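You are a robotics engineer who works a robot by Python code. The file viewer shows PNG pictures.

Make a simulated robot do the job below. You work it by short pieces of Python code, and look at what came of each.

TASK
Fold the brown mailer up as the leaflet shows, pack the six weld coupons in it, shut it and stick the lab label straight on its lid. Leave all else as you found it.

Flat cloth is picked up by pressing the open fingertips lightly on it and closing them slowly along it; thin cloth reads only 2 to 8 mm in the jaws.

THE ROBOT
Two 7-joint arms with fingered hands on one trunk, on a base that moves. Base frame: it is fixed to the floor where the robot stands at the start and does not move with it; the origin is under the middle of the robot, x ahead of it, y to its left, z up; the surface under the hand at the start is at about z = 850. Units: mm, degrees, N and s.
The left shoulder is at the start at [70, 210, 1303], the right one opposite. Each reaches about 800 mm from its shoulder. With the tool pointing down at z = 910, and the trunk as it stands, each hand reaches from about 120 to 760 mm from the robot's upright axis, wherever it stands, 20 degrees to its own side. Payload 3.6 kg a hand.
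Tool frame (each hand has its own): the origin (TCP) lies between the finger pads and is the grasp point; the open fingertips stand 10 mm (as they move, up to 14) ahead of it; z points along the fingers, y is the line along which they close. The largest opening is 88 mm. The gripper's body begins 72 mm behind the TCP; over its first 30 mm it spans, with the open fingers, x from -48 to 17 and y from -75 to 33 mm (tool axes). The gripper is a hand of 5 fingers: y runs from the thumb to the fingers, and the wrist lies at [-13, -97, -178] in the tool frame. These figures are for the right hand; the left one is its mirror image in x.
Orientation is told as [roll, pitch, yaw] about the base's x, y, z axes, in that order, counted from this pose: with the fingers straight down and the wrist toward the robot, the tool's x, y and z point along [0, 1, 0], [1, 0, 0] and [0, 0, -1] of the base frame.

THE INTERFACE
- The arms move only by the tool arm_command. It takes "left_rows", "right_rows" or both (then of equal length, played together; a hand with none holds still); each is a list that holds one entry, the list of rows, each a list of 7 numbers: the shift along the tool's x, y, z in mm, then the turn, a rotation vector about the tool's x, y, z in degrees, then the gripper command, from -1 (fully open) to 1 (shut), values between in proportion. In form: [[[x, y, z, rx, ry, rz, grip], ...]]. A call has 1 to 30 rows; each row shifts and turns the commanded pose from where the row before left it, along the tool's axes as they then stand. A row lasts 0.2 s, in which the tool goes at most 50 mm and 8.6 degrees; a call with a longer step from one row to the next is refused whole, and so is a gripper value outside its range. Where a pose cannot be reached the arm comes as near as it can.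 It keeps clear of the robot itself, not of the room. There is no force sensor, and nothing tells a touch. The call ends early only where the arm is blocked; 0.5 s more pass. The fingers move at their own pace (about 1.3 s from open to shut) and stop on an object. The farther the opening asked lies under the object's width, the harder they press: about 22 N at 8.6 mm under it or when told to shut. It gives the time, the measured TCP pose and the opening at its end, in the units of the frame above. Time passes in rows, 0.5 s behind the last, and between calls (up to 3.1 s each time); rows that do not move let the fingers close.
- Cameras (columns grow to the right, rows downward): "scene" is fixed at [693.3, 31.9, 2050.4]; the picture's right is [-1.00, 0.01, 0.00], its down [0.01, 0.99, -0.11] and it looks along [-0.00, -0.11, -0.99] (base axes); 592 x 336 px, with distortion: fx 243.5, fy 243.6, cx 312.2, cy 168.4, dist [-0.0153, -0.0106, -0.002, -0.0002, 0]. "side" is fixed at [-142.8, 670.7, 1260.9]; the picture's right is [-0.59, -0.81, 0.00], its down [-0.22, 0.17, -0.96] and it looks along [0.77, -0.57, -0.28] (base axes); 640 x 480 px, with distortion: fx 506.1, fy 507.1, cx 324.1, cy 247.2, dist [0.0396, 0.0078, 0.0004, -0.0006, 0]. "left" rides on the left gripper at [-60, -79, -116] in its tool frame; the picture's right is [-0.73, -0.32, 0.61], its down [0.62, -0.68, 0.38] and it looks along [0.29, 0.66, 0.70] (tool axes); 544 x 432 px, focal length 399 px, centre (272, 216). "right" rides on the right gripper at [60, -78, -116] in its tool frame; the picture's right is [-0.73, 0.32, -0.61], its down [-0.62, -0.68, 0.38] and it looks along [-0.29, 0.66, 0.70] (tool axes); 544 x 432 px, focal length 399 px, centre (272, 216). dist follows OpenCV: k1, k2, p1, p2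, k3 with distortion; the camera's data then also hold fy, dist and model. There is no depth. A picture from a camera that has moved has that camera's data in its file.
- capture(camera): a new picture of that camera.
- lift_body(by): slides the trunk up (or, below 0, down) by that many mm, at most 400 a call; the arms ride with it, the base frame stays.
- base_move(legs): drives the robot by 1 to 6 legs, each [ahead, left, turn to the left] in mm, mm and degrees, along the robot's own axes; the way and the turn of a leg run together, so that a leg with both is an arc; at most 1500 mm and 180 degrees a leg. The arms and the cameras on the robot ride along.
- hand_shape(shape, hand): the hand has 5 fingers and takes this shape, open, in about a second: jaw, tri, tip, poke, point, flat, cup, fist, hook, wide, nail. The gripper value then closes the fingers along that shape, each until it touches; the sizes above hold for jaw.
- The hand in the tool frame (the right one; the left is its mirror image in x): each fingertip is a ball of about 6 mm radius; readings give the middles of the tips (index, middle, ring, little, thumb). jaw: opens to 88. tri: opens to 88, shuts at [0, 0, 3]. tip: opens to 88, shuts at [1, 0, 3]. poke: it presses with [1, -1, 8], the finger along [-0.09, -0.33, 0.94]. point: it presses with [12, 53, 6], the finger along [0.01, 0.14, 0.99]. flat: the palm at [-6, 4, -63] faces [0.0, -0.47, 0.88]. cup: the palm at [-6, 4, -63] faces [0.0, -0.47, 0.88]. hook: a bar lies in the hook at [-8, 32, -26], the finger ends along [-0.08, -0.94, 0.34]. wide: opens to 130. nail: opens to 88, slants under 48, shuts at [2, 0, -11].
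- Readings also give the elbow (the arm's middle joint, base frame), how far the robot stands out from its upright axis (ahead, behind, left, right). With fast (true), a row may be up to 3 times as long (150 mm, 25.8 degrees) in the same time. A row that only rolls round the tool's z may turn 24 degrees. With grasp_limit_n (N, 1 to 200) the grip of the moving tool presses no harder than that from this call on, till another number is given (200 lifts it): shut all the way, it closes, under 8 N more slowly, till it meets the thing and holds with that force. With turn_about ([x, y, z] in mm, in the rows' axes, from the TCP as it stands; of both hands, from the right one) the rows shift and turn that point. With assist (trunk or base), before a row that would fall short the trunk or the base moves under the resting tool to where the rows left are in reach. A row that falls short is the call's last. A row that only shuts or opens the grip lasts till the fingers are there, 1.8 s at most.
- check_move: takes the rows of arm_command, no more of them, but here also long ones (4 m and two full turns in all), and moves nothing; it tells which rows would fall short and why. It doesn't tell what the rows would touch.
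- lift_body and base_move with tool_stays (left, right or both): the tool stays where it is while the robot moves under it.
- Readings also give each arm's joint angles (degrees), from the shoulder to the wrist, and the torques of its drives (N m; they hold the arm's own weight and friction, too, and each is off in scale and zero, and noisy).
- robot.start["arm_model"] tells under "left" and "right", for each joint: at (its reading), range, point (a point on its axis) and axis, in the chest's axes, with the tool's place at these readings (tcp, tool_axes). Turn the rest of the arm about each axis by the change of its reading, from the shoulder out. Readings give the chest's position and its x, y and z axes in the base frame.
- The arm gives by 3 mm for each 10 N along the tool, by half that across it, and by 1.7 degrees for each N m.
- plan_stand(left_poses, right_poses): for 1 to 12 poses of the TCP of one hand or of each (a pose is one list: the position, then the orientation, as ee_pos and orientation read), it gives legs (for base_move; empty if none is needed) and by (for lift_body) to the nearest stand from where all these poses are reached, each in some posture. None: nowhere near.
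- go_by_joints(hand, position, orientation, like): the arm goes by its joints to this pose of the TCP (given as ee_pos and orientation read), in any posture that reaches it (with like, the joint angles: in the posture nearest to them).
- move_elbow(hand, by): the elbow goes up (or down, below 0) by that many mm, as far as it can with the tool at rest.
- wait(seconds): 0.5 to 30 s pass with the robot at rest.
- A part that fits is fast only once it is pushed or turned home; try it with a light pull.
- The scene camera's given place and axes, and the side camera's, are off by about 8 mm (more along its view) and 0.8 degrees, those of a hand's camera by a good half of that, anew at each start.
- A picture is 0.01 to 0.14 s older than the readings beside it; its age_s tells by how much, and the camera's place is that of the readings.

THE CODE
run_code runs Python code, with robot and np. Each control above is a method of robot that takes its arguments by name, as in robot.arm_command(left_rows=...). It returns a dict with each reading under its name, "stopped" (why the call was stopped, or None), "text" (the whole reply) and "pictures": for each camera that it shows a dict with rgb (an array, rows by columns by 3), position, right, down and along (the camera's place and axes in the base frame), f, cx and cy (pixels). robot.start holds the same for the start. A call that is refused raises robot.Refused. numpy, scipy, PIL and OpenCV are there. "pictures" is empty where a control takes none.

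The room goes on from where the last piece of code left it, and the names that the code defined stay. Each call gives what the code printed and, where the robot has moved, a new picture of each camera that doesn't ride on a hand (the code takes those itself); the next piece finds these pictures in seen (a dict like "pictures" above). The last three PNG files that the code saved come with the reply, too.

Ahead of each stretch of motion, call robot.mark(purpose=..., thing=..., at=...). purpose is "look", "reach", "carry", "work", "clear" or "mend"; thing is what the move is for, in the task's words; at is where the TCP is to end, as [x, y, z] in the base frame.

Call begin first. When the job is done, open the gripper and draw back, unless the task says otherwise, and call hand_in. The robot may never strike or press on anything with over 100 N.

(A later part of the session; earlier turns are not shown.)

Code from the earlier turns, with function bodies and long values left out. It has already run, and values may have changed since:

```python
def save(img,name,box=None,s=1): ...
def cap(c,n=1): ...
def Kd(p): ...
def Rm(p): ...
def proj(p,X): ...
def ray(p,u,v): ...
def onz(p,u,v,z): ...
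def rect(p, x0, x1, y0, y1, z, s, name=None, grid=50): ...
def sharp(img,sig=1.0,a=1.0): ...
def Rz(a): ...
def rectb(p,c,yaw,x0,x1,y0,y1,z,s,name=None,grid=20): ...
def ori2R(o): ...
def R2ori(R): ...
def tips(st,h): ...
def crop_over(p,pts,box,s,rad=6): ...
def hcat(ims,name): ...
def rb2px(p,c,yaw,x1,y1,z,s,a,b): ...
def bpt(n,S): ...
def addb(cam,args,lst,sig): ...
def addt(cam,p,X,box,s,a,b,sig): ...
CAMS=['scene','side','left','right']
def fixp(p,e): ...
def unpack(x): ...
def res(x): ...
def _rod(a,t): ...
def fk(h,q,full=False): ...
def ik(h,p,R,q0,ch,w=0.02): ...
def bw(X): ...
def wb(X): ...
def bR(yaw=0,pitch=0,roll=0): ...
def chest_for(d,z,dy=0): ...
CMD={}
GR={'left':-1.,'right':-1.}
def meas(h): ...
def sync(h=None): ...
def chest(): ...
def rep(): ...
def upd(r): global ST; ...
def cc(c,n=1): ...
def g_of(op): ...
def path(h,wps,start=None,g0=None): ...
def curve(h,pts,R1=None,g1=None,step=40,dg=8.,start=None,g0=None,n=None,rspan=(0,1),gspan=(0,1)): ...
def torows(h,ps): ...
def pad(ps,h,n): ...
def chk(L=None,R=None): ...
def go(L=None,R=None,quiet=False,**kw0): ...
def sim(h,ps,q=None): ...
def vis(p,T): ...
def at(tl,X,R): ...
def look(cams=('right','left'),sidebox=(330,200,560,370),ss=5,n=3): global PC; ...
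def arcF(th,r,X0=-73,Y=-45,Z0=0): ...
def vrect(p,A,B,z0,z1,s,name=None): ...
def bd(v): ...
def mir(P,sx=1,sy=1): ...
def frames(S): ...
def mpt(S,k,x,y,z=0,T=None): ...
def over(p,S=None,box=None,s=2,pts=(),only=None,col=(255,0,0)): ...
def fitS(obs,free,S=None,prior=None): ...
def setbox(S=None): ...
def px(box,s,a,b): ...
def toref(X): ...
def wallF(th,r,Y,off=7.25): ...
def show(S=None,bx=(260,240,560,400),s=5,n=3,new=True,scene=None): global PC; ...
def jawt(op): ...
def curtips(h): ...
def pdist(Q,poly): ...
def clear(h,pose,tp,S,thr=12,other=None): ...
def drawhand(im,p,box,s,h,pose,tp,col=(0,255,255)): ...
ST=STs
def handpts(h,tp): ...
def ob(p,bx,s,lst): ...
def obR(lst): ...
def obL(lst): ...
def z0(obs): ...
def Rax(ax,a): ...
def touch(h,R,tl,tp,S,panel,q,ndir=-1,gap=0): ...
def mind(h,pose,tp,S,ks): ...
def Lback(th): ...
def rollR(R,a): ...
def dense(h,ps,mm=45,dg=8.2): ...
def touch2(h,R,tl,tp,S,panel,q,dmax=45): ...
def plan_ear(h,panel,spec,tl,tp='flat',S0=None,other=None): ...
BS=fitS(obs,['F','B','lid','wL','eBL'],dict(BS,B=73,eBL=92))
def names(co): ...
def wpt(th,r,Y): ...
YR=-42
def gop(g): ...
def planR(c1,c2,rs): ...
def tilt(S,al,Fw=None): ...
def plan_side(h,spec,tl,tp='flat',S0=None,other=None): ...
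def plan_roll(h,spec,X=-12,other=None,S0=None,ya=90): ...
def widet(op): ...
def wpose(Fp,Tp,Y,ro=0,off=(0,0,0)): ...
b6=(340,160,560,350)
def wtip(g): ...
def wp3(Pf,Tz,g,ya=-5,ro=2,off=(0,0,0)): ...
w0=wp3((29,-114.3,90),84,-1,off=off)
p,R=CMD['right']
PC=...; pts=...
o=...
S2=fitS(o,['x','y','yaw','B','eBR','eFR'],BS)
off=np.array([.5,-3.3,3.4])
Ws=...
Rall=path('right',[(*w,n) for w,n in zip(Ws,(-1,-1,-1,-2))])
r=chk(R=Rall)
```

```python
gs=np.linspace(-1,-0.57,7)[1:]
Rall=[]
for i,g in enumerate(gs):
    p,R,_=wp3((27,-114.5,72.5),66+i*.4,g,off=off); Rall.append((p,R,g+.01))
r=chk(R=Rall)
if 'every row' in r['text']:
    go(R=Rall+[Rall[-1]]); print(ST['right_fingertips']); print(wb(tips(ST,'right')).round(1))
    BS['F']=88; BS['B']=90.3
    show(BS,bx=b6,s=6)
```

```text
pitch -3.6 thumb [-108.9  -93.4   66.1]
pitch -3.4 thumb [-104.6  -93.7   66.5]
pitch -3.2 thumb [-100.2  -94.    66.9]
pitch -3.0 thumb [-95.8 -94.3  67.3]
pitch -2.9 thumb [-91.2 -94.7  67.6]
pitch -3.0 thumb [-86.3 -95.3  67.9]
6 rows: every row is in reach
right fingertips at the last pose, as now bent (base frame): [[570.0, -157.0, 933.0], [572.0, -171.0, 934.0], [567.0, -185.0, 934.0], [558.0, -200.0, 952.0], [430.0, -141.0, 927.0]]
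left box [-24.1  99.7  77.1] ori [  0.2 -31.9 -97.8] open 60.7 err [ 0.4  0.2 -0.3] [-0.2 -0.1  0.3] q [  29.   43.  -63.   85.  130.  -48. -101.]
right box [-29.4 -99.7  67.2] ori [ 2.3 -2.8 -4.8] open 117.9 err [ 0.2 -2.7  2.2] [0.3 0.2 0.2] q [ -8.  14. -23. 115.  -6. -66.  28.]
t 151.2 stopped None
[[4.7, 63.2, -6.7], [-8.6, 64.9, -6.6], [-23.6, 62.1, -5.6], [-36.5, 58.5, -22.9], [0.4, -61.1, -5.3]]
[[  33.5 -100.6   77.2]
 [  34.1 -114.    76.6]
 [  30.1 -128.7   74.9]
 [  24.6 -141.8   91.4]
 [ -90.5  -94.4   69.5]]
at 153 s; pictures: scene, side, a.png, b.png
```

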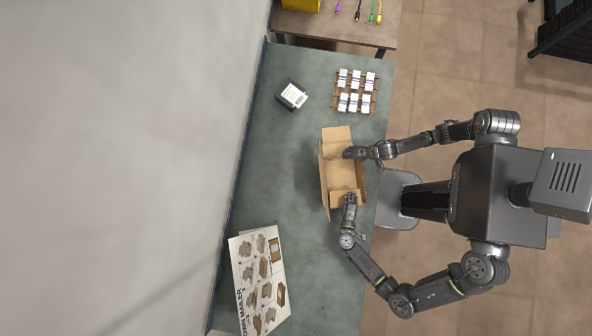

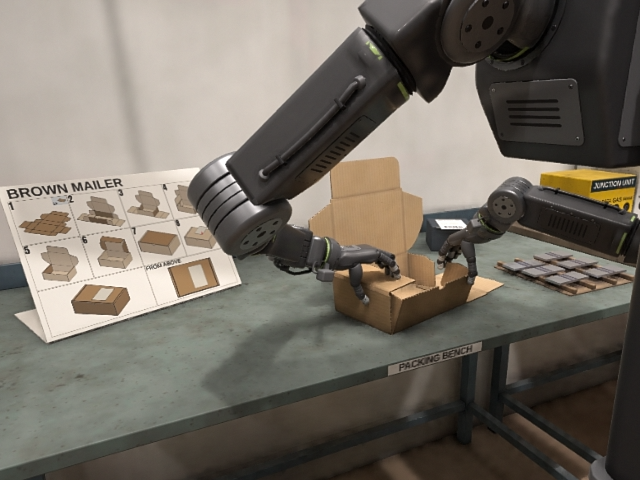

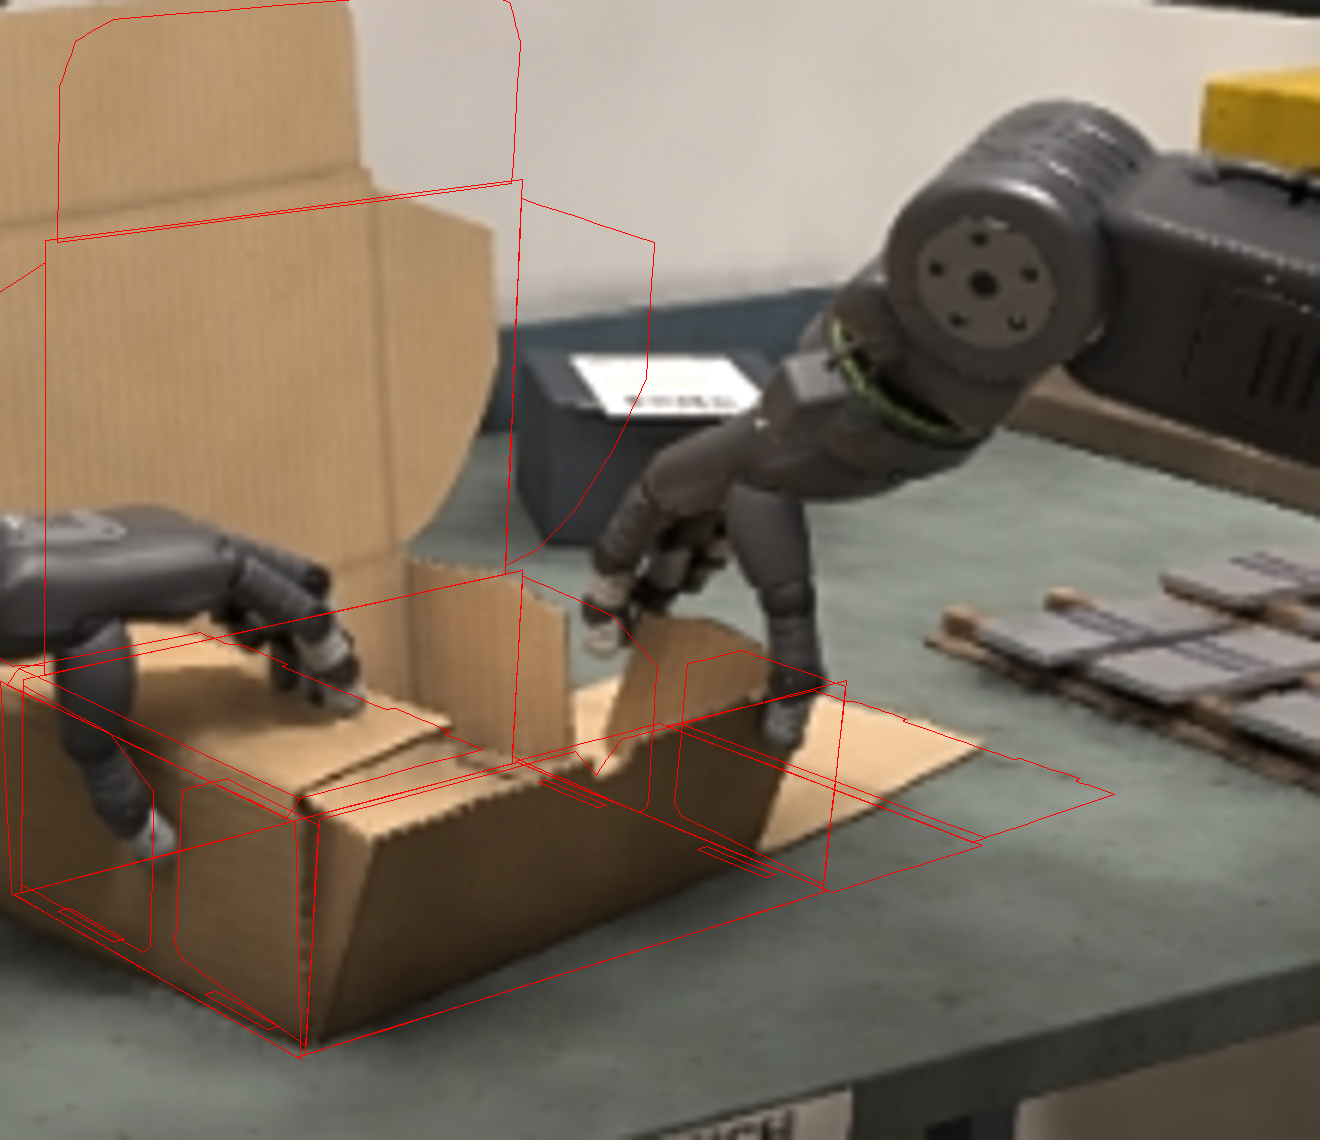

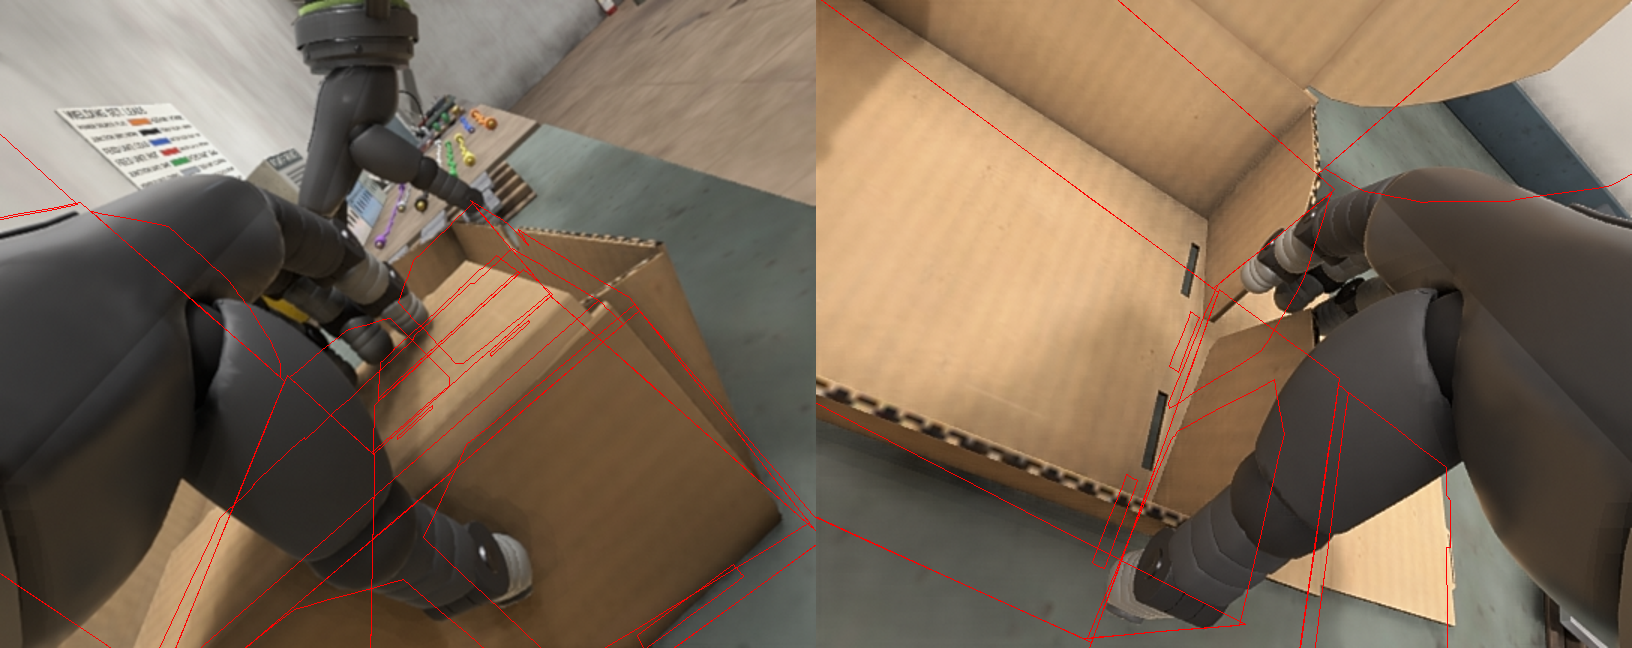

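```python
o=z0(ob(PC['side'],b6,6,[('F',(-153,115),372,836),('base',(-75.5,-115),755,850),('iR',(-70.6,-278.5),983,745),('B',(153,-115),410,558),('wR',(271.5,-175.3),491,230),('eFR',(-135.7,-186.7),645,615),('oL',(-77,118),311,1047),('lid',(301,-106),369,168),('eBR',(135.7,-186.7),565,608)])+obR([('base',(75.5,-115),1208,218),('base',(-24.5,-111.2),1163,392),('base',(-55.5,-111.2),1147,469),('base',(55.5,-111.2),1195,244),('base',(24.5,-111.2),1185,296),('eBR',(80,-186.7),1211,321),('eFR',(-135.7,-186.7),1315,310),('B',(153,-115),1313,98)])+obL([('F',(-153,115),663,245),('oL',(-77,118),779,516)]))
BS['B']=83;BS['F']=74
S2=fitS(o,['x','y','yaw','F','B','eBR','eFR'],BS); BS.update(S2); setbox(); rep()
print(wb(tips(ST,'right')).round(1)); print(wb(tips(ST,'left')).round(1))
b7=(300,140,540,350)
show(BS,bx=b7,s=6,new=False,scene=(290,110,400,230))
```

```text
{'x': np.float64(22.8), 'y': np.float64(-34.0), 'yaw': np.float64(15.5), 'F': np.float64(74.3), 'B': np.float64(82.3), 'eBR': np.float64(87.3), 'eFR': np.float64(87.9)} res [ 2.2 -0.3 -0.6  0.5 -0.3 -0.3 -1.  -1.3 -2.  -0.8 -0.1 -0.8  1.6  0.  -1.8  0.3 -0.2  0.2 -0.4  1.3  0.8  0.2  1.  -1.1 -0.   0.7 -0.4 -0.2 -0.4  2.1  0.8
 -2.8  3.1  1.4  0.6  2.4  7.7  0.4]
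left box [-28.9 102.5  77.1] ori [   0.2  -31.9 -106.6] open 60.7 err [ 0.4  0.1 -0.3] [-0.2 -0.1  0.3] q [  29.   43.  -63.   85.  130.  -48. -101.]
right box [-64.4 -93.8  67.2] ori [  2.3  -2.8 -13.6] open 117.9 err [-0.3 -2.7  2.2] [0.3 0.1 0.2] q [ -8.  14. -23. 115.  -6. -66.  28.]
t 151.2 stopped None
[[  -2.3 -104.2   77.2]
 [  -3.7 -117.5   76.6]
 [  -9.9 -131.4   74.9]
 [ -17.3 -143.6   91.4]
 [-123.9  -79.2   69.5]]
[[-43.3  71.6  93.9]
 [-30.1  68.3  94.5]
 [-15.   68.   94.8]
 [ -1.   69.8 103.8]
 [-19.3 133.7  54.1]]
at 153 s; pictures: a.png, b.png, c.png
```

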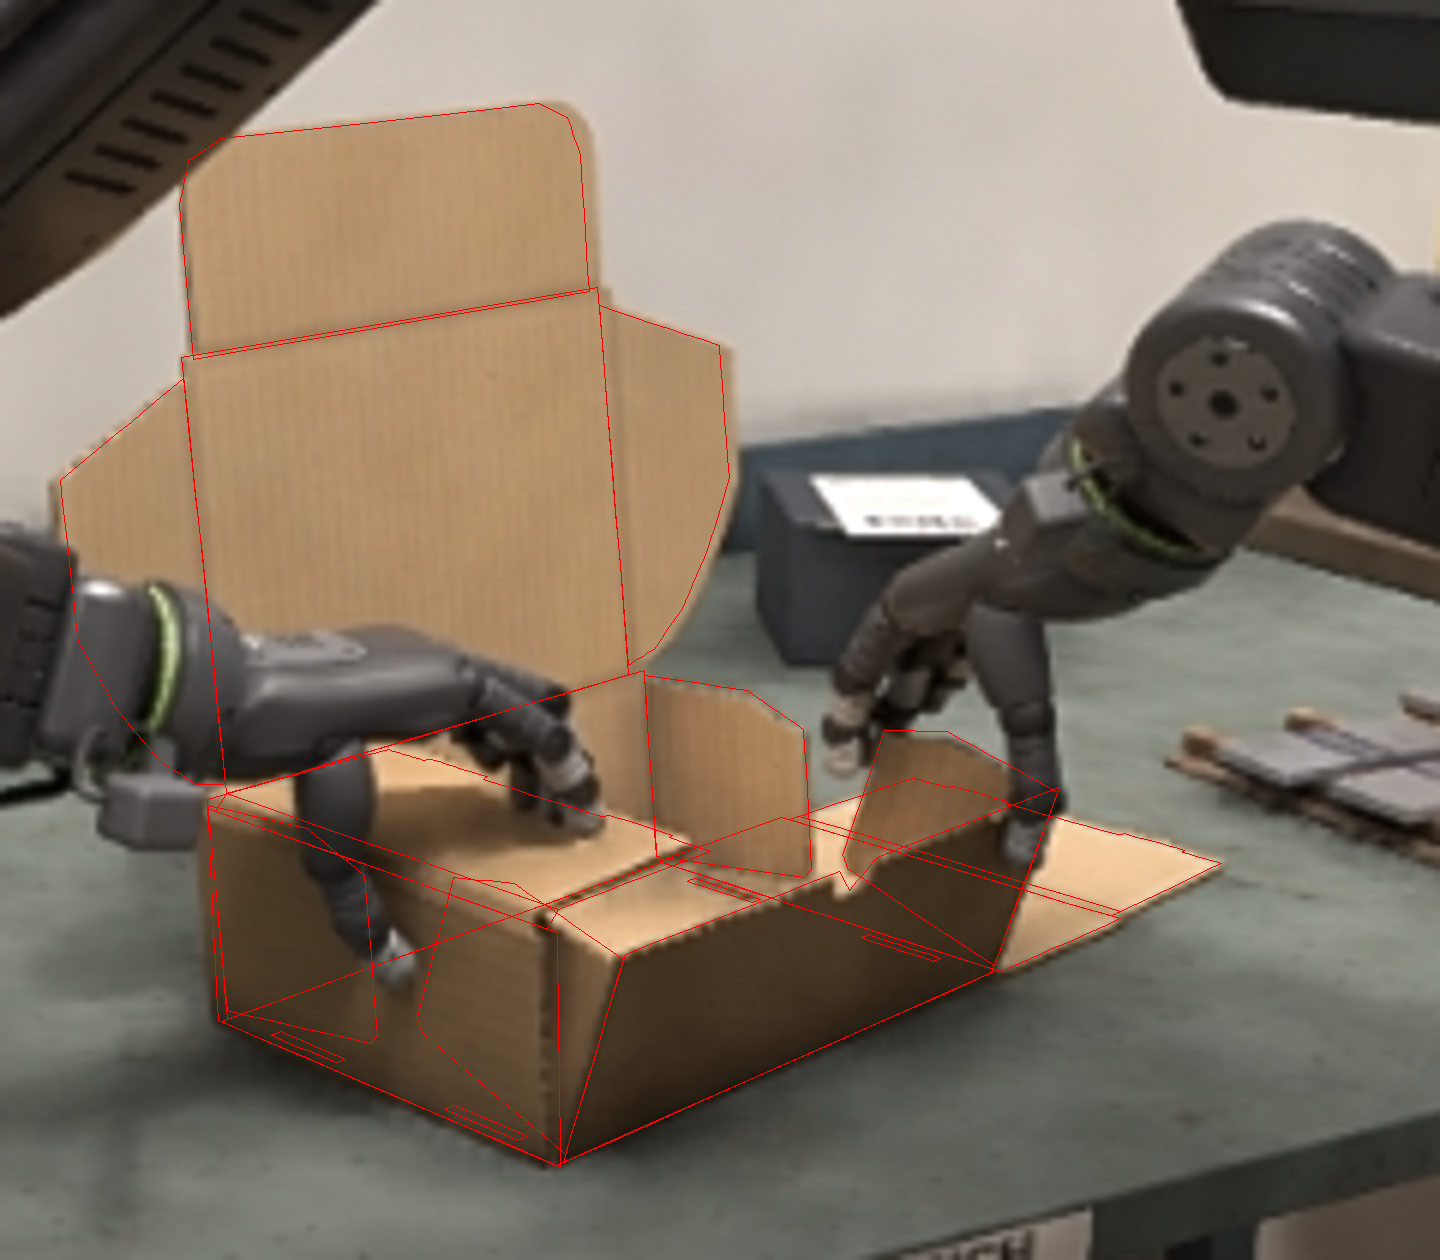

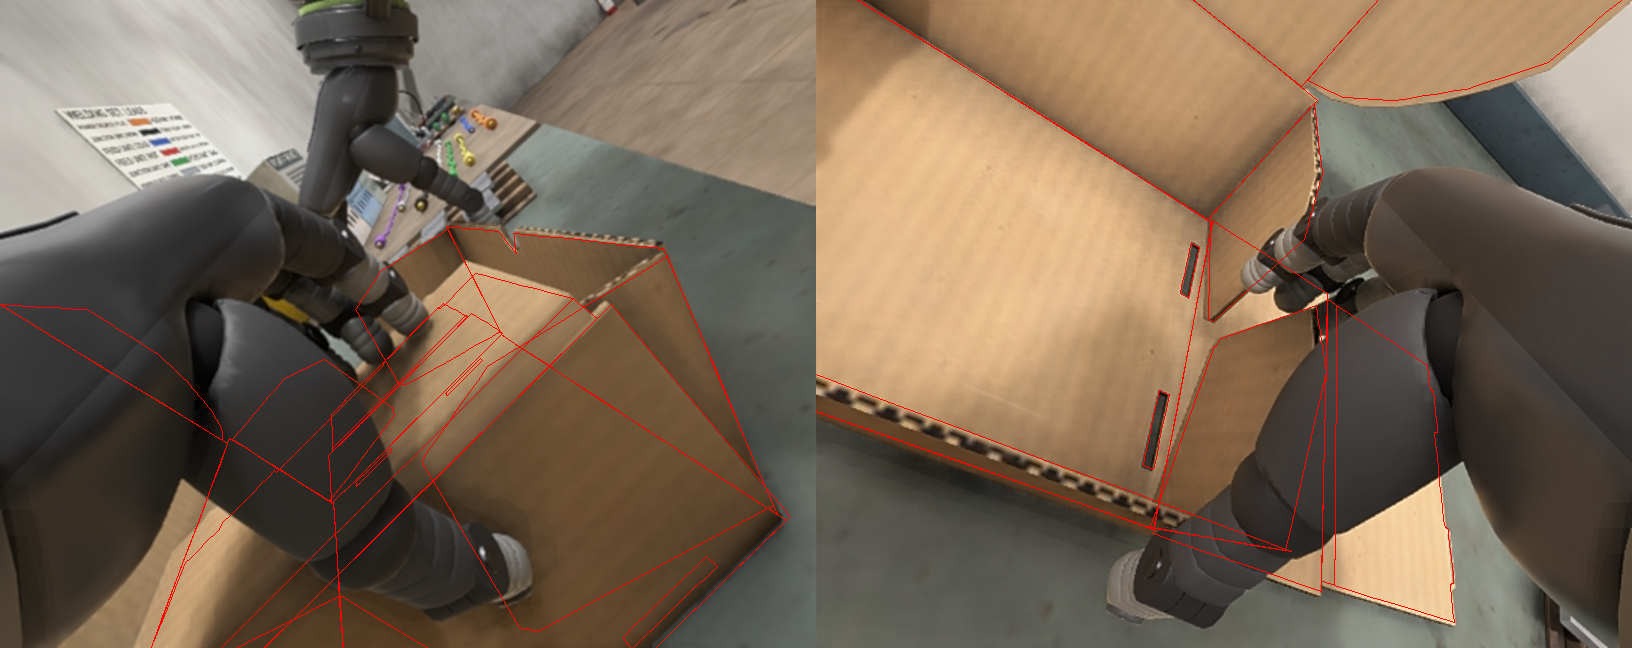

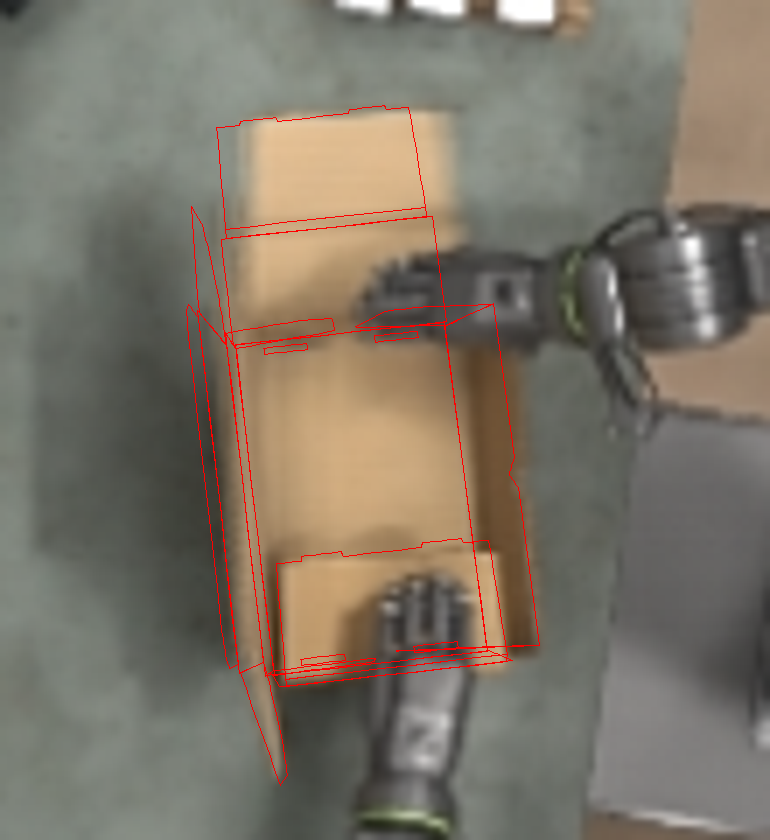

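```python
BS.update(oL=83.5,sL=50,iL=50,B=82.6)
oth=(meas('left'),curtips('left'))
off=np.array([0,-2.7,2.5])
p,R=CMD['right']
U_=path('right',[(p+bd((-3,6,27)),None,None,-2)])
Ra=bR(2,-15)
A_=curve('right',[bw((-98,YR,108)),bw(wpt(74.3,66,YR)-off)],R1=Ra,g1=g_of(56),step=28,start=U_[-1][:2],g0=-1)
B_=path('right',[(bw(wpt(74.3,30,YR)-off),Ra,g_of(30),-2),(None,None,1,-1)],start=A_[-1][:2],g0=A_[-1][2])
for p,R,g in A_+B_[:-1]: print(wb(p).round(),clear('right',(p+bd(off),R),jawt(gop(g)),BS,12,oth))
r=chk(R=U_+A_+B_)
if 'every row' in r['text']:
    robot.mark(purpose='mend',thing='front wall of the mailer',at=list(B_[-1][0]))
    go(R=U_,quiet=True)
    upd(robot.hand_shape(shape='jaw',hand='right')); GR['right']=-1
    go(R=A_+B_); print(wb(tips(ST,'right')).round(1))
    show(BS,bx=b7,s=6,scene=(290,110,400,230))
```

```text
[-81. -65.  96.] 
[-92. -46.  86.] 
[-93. -39.  62.] 
[-88. -39.  45.] 
[-84. -39.  28.] 
8 rows: every row is in reach
right fingertips at the last pose, as now bent (base frame): [[526.0, -90.0, 894.0], [530.0, -104.0, 894.0], [531.0, -118.0, 897.0], [526.0, -131.0, 913.0], [428.0, -107.0, 867.0]]
left box [-28.8 102.4  77. ] ori [   0.2  -31.9 -106.6] open 60.7 err [ 0.5  0.  -0.4] [-0.2 -0.1  0.3] q [  29.   43.  -63.   85.  130.  -48. -100.]
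right box [-83.5 -41.6  30.8] ori [  0.3 -14.8   2.3] open 0.0 err [ 0.1 -2.3  3.2] [0.3 0.2 0.4] q [-15.  18. -31. 111. -13. -39.  27.]
t 158.4 stopped None
[[-81.1 -35.6  28.4]
 [-80.7 -51.5  28.9]
 [-80.6 -65.3  29.3]
 [-84.1 -77.9  40.7]
 [-90.6 -40.8  26.6]]
at 158 s; pictures: scene, side, a.png, b.png, c.png
```

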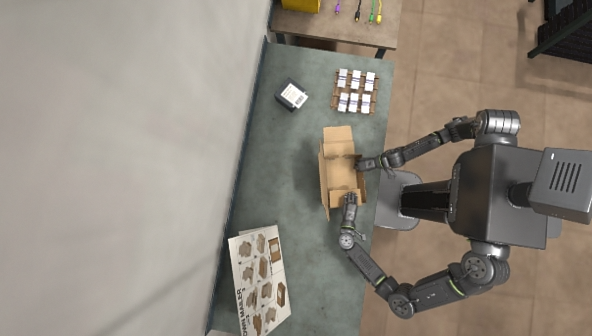

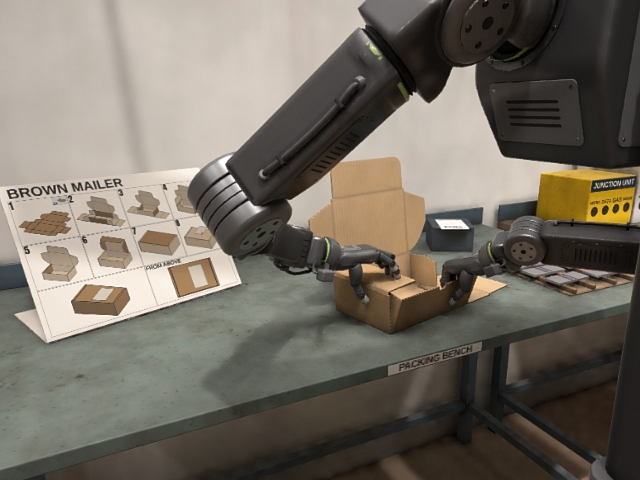

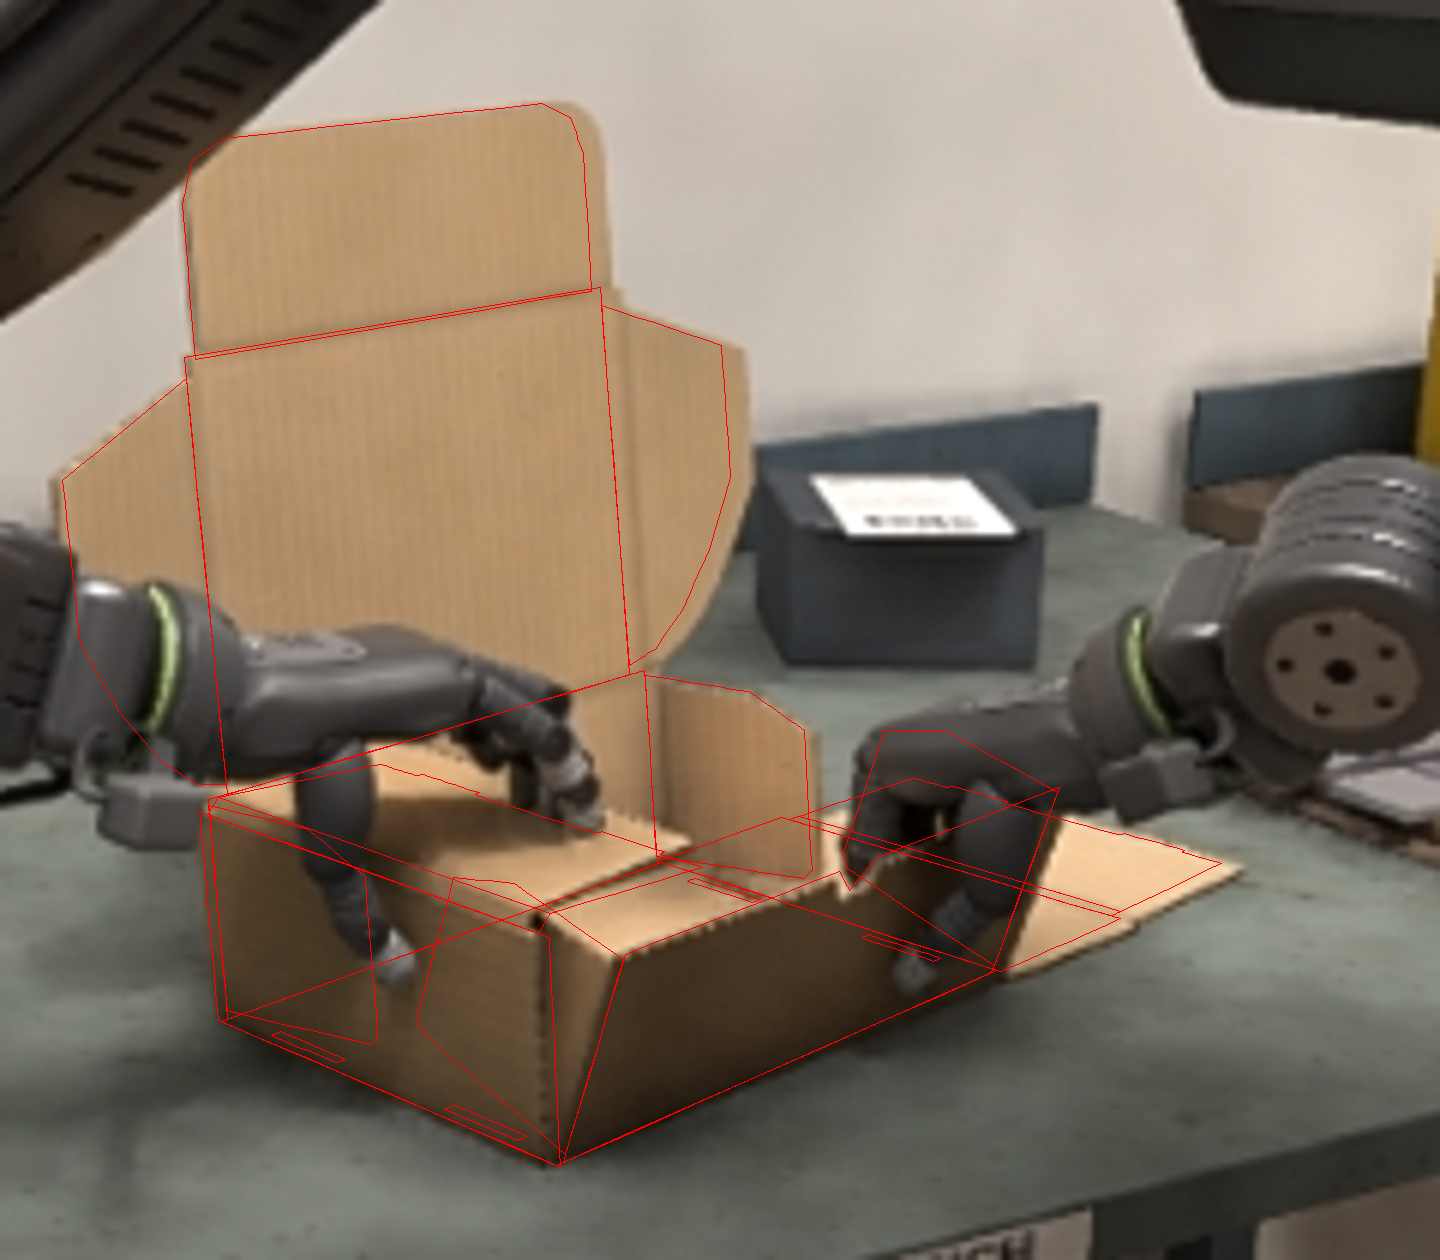

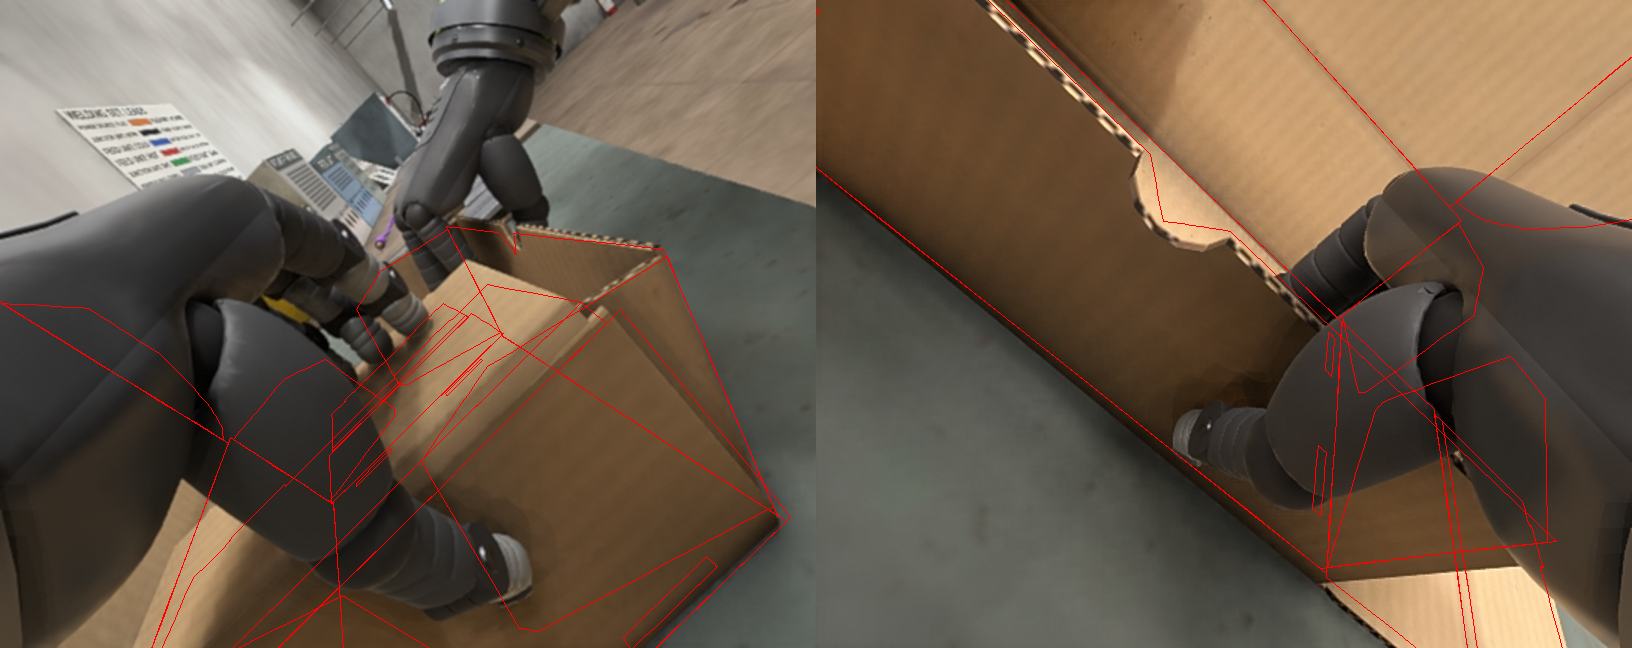

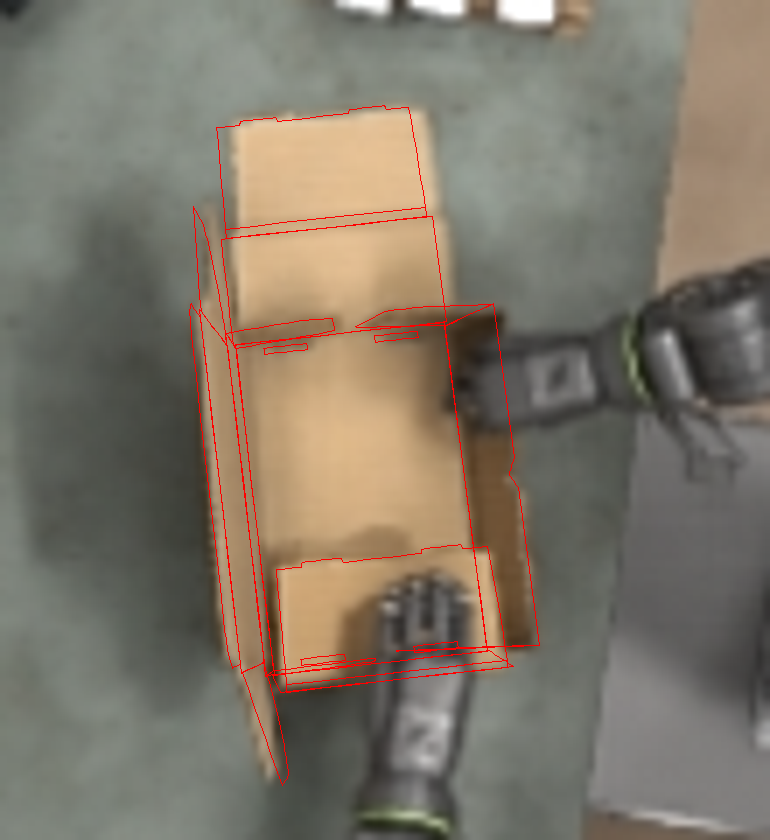

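```python
o=z0(ob(PC['side'],b7,6,[('F',(-153,115),617,958),('base',(-75.5,-115),1003,977),('iR',(-70.6,-278.5),1243,868),('B',(153,-115),660,678),('wR',(271.5,-175.3),745,350),('oL',(-77,118),552,1168),('lid',(301,-106),620,289),('oL',(77,118),212,1020),('wL',(271.5,175.3),52,480)])+obR([('F',(-153,10),1140,153),('F',(-153,-10),1227,241),('base',(-75.5,-115),1324,587)])+obL([('F',(-153,115),660,247),('oL',(-77,118),777,522)])
 +ob(PC['scene'],(290,110,400,230),7,[('iR',(-70.6,-278.5),425,106),('iR',(70.6,-278.5),230,122)]))
S2=fitS(o,['x','y','yaw','F','B'],BS); BS.update(S2); setbox(); rep()
pr=wb(CMD['right'][0]); print(pr)
Rall=path('right',[(bw(pr+[2,0,-3]),bR(4,-7),1,-1),(bw(pr+[5,0,-3]),bR(4,1),1,-1),(bw(pr+[7.5,0,-3]),bR(4,9),1,-1)])
Wl=plan_roll('left',[(90,92,55,('t',124.5,55),3)],X=-13)
Lall=pad([],'left',3)+path('left',Wl)
r=chk(L=Lall,R=Rall)
if 'every row' in r['text']:
    robot.mark(purpose='work',thing='front wall and left side wall of the mailer',at=list(Wl[-1][0]))
    go(L=Lall,R=Rall,grasp_limit_n=200); print(wb(tips(ST,'left')).round(1))
    BS.update(F=88.5,oL=90,sL=46,iL=46)
    show(BS,bx=b7,s=6,scene=(290,110,400,230))
```

```text
{'x': np.float64(22.1), 'y': np.float64(-37.9), 'yaw': np.float64(13.4), 'F': np.float64(73.3), 'B': np.float64(81.5)} res [ 0.9 -0.6  0.7  0.   1.4  0.4  0.9 -1.3 -0.4 -0.7  0.6 -0.7 -0.6  0.1  2.6 -1.1  1.8 -1.   3.1  5.3 -0.5 -0.3 -1.9 -0.8  0.5  4.7  2.2  0.5  0.  -0.2  0.3
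 -0.6]
left box [-31. 105.  77.] ori [   0.2  -31.9 -104.4] open 60.7 err [ 0.5  0.1 -0.4] [-0.2 -0.1  0.3] q [  29.   43.  -63.   85.  130.  -48. -100.]
right box [-80.4 -40.9  30.8] ori [  0.3 -14.8   4.5] open 0.0 err [ 0.2 -2.3  3.2] [0.3 0.2 0.4] q [-15.  18. -31. 111. -13. -39.  27.]
t 158.4 stopped None
[-80.5 -38.7  27.6]
90 92 Pf [58. 89.] Pt [124.  55.] pitch -27 op 63 [ 28.  44. -64.  92. 119. -30. -85.] 0.0 oL:thumb2 -0 | iL:middle2 -1,index2 -1,ring2 2
6 rows: every row is in reach
left fingertips at the last pose, as now bent (base frame): [[534.0, 1.0, 939.0], [548.0, 2.0, 939.0], [562.0, 7.0, 940.0], [575.0, 12.0, 949.0], [536.0, 69.0, 905.0]]
right fingertips at the last pose, as now bent (base frame): [[485.0, -96.0, 874.0], [487.0, -110.0, 875.0], [488.0, -124.0, 876.0], [491.0, -136.0, 888.0], [476.0, -101.0, 877.0]]
left box [-12.2  92.7  74.6] ori [  0.1 -27.4 -89.9] open 62.4 err [0.8 0.6 0.6] [-0.1 -0.1  0.1] q [ 30.  45. -66.  92. 122. -29. -86.]
right box [-72.5 -40.   29.5] ori [0.1 8.8 4.1] open 0.0 err [ 0.5 -1.4  4.9] [ 0.1 -0.2  0. ] q [  0.  15. -34. 107.   4. -72.  20.]
t 160.3 stopped None
[[-16.9  59.1  88.4]
 [ -3.4  59.6  88.6]
 [ 11.   63.2  90.1]
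 [ 23.9  67.2  99.4]
 [-12.7 127.8  53.9]]
at 161 s; pictures: scene, side, a.png, b.png, c.png
```

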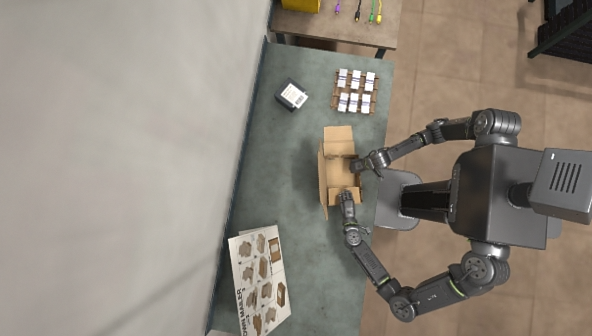

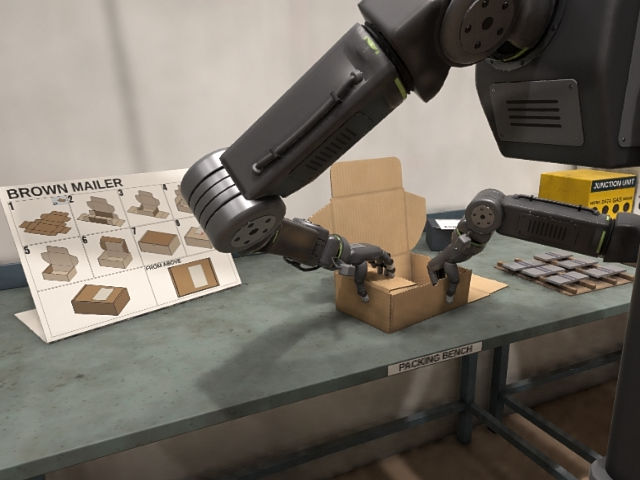

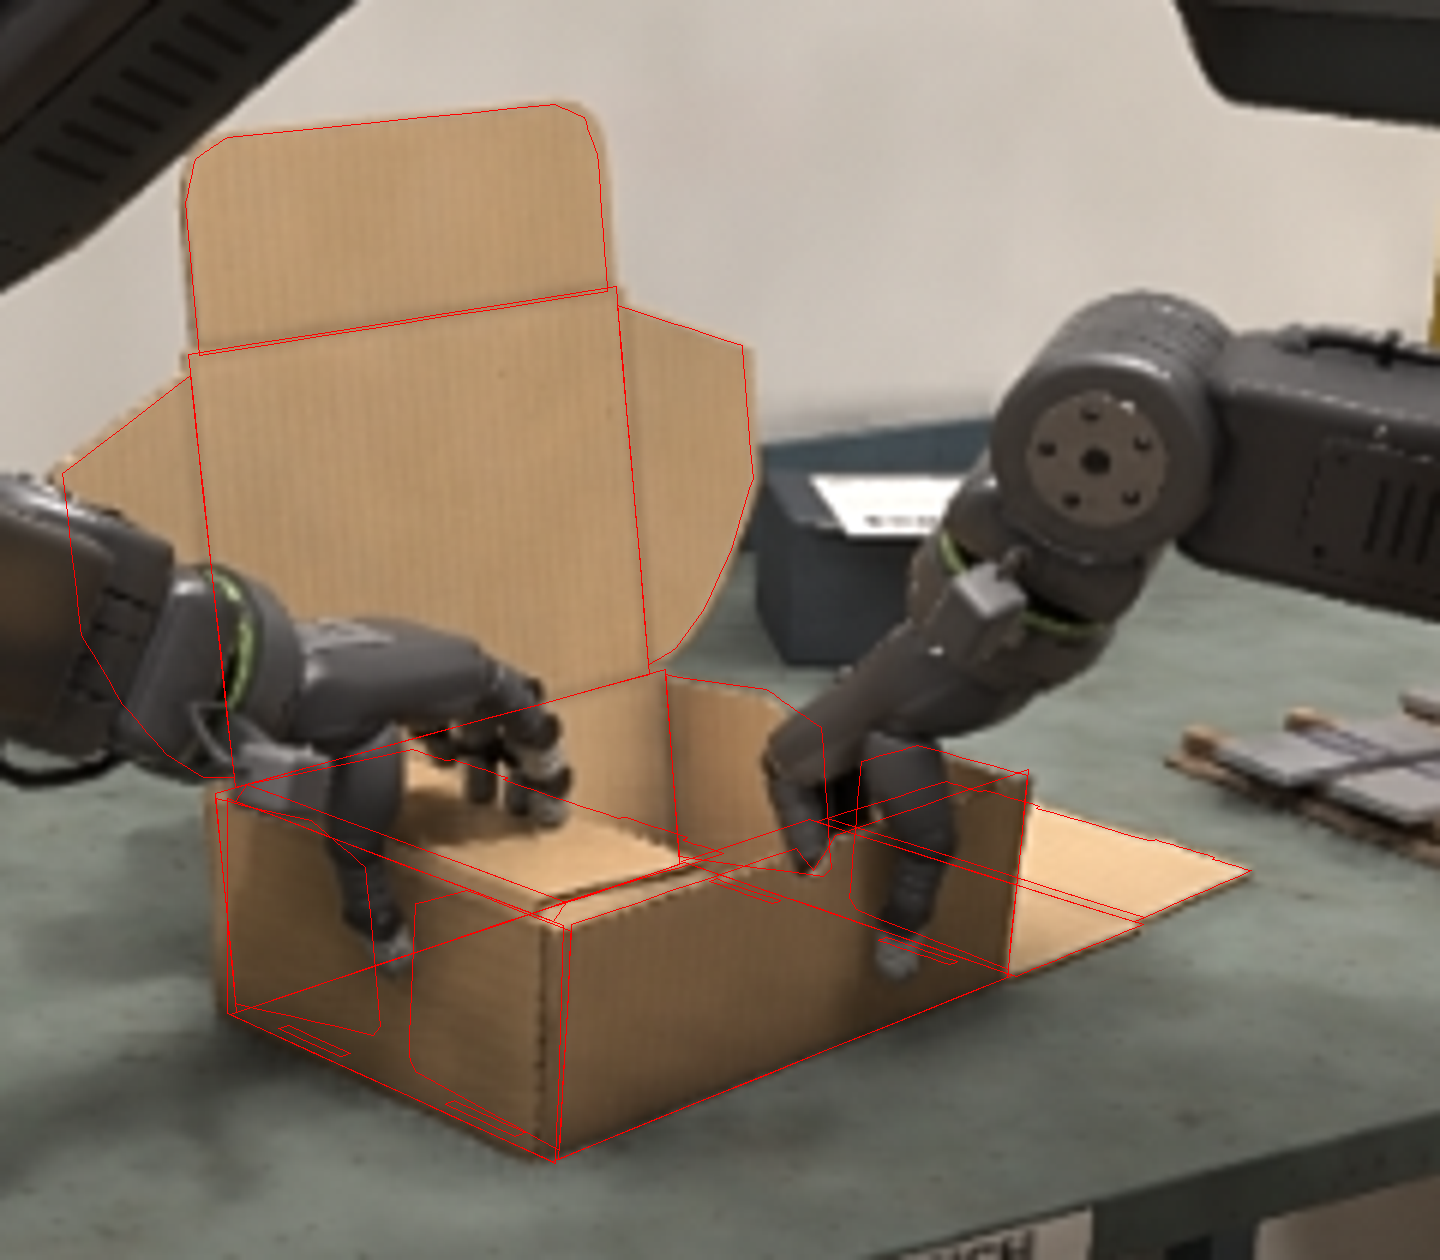

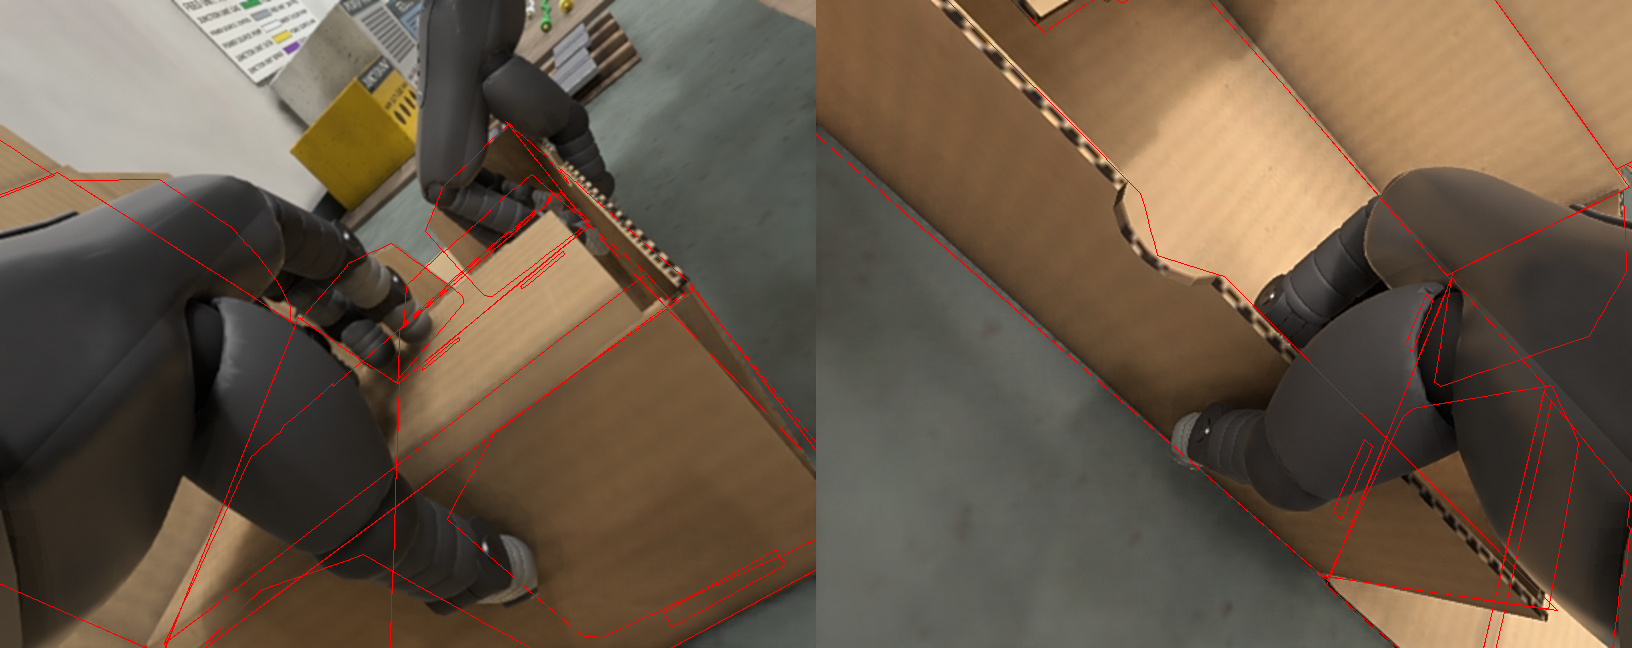

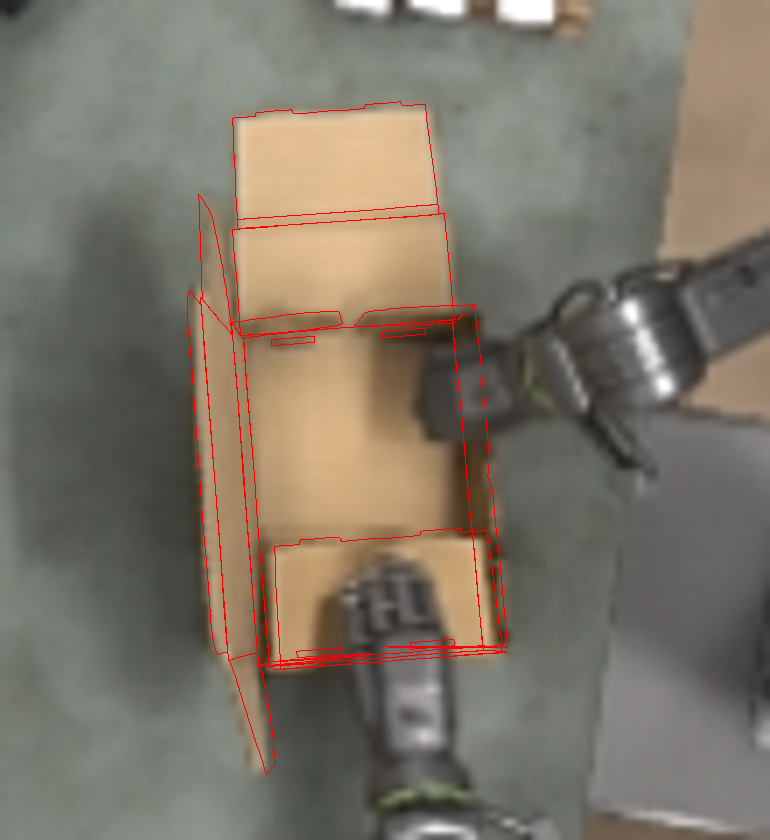

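```python
def shift(W,d): return [(w[0]+bd(d),*w[1:]) for w in W]
W_=shift(plan_roll('left',[(90,106,52,('t',124.5,50),2),(90,122,50,('t',124.5,44),2)],X=-13),(0,-2.5,0))
robot.mark(purpose='work',thing='left inner panel of the mailer',at=list(W_[-1][0]))
go(L=path('left',W_)); print(wb(tips(ST,'left')).round(1))
BS.update(sL=58,iL=64)
show(BS,bx=b7,s=6)
```

```text
90 106 Pf [60. 76.] Pt [124.  50.] pitch -22 op 57 [ 33.  45. -71.  92. 112. -27. -75.] 0.0 oL:thumb2 -0 | iL:middle2 -1,index2 -1,ring2 1
90 122 Pf [66. 62.] Pt [124.  44.] pitch -17 op 49 [ 37.  44. -75.  92. 103. -27. -64.] 0.0 oL:thumb2 -1 | iL:index2 -1,middle2 -1,ring2 1
left box [-12.9  93.1  56.5] ori [  0.3 -17.3 -89.7] open 54.2 err [ 0.1 -0.1  1.4] [-0.  -0.3  0.4] q [ 42.  45. -84.  93. 107. -22. -66.]
right box [-72.7 -40.1  29.5] ori [0.1 8.8 4. ] open 0.0 err [ 0.3 -1.5  4.9] [ 0.1 -0.2 -0.1] q [  0.  15. -34. 106.   4. -71.  20.]
t 162.0 stopped None
[[-18.2  62.4  63.4]
 [ -4.1  61.4  63. ]
 [ 10.6  66.2  64.8]
 [ 23.2  68.5  74.7]
 [-12.3 126.   43.2]]
at 162 s; pictures: scene, side, a.png, b.png
```

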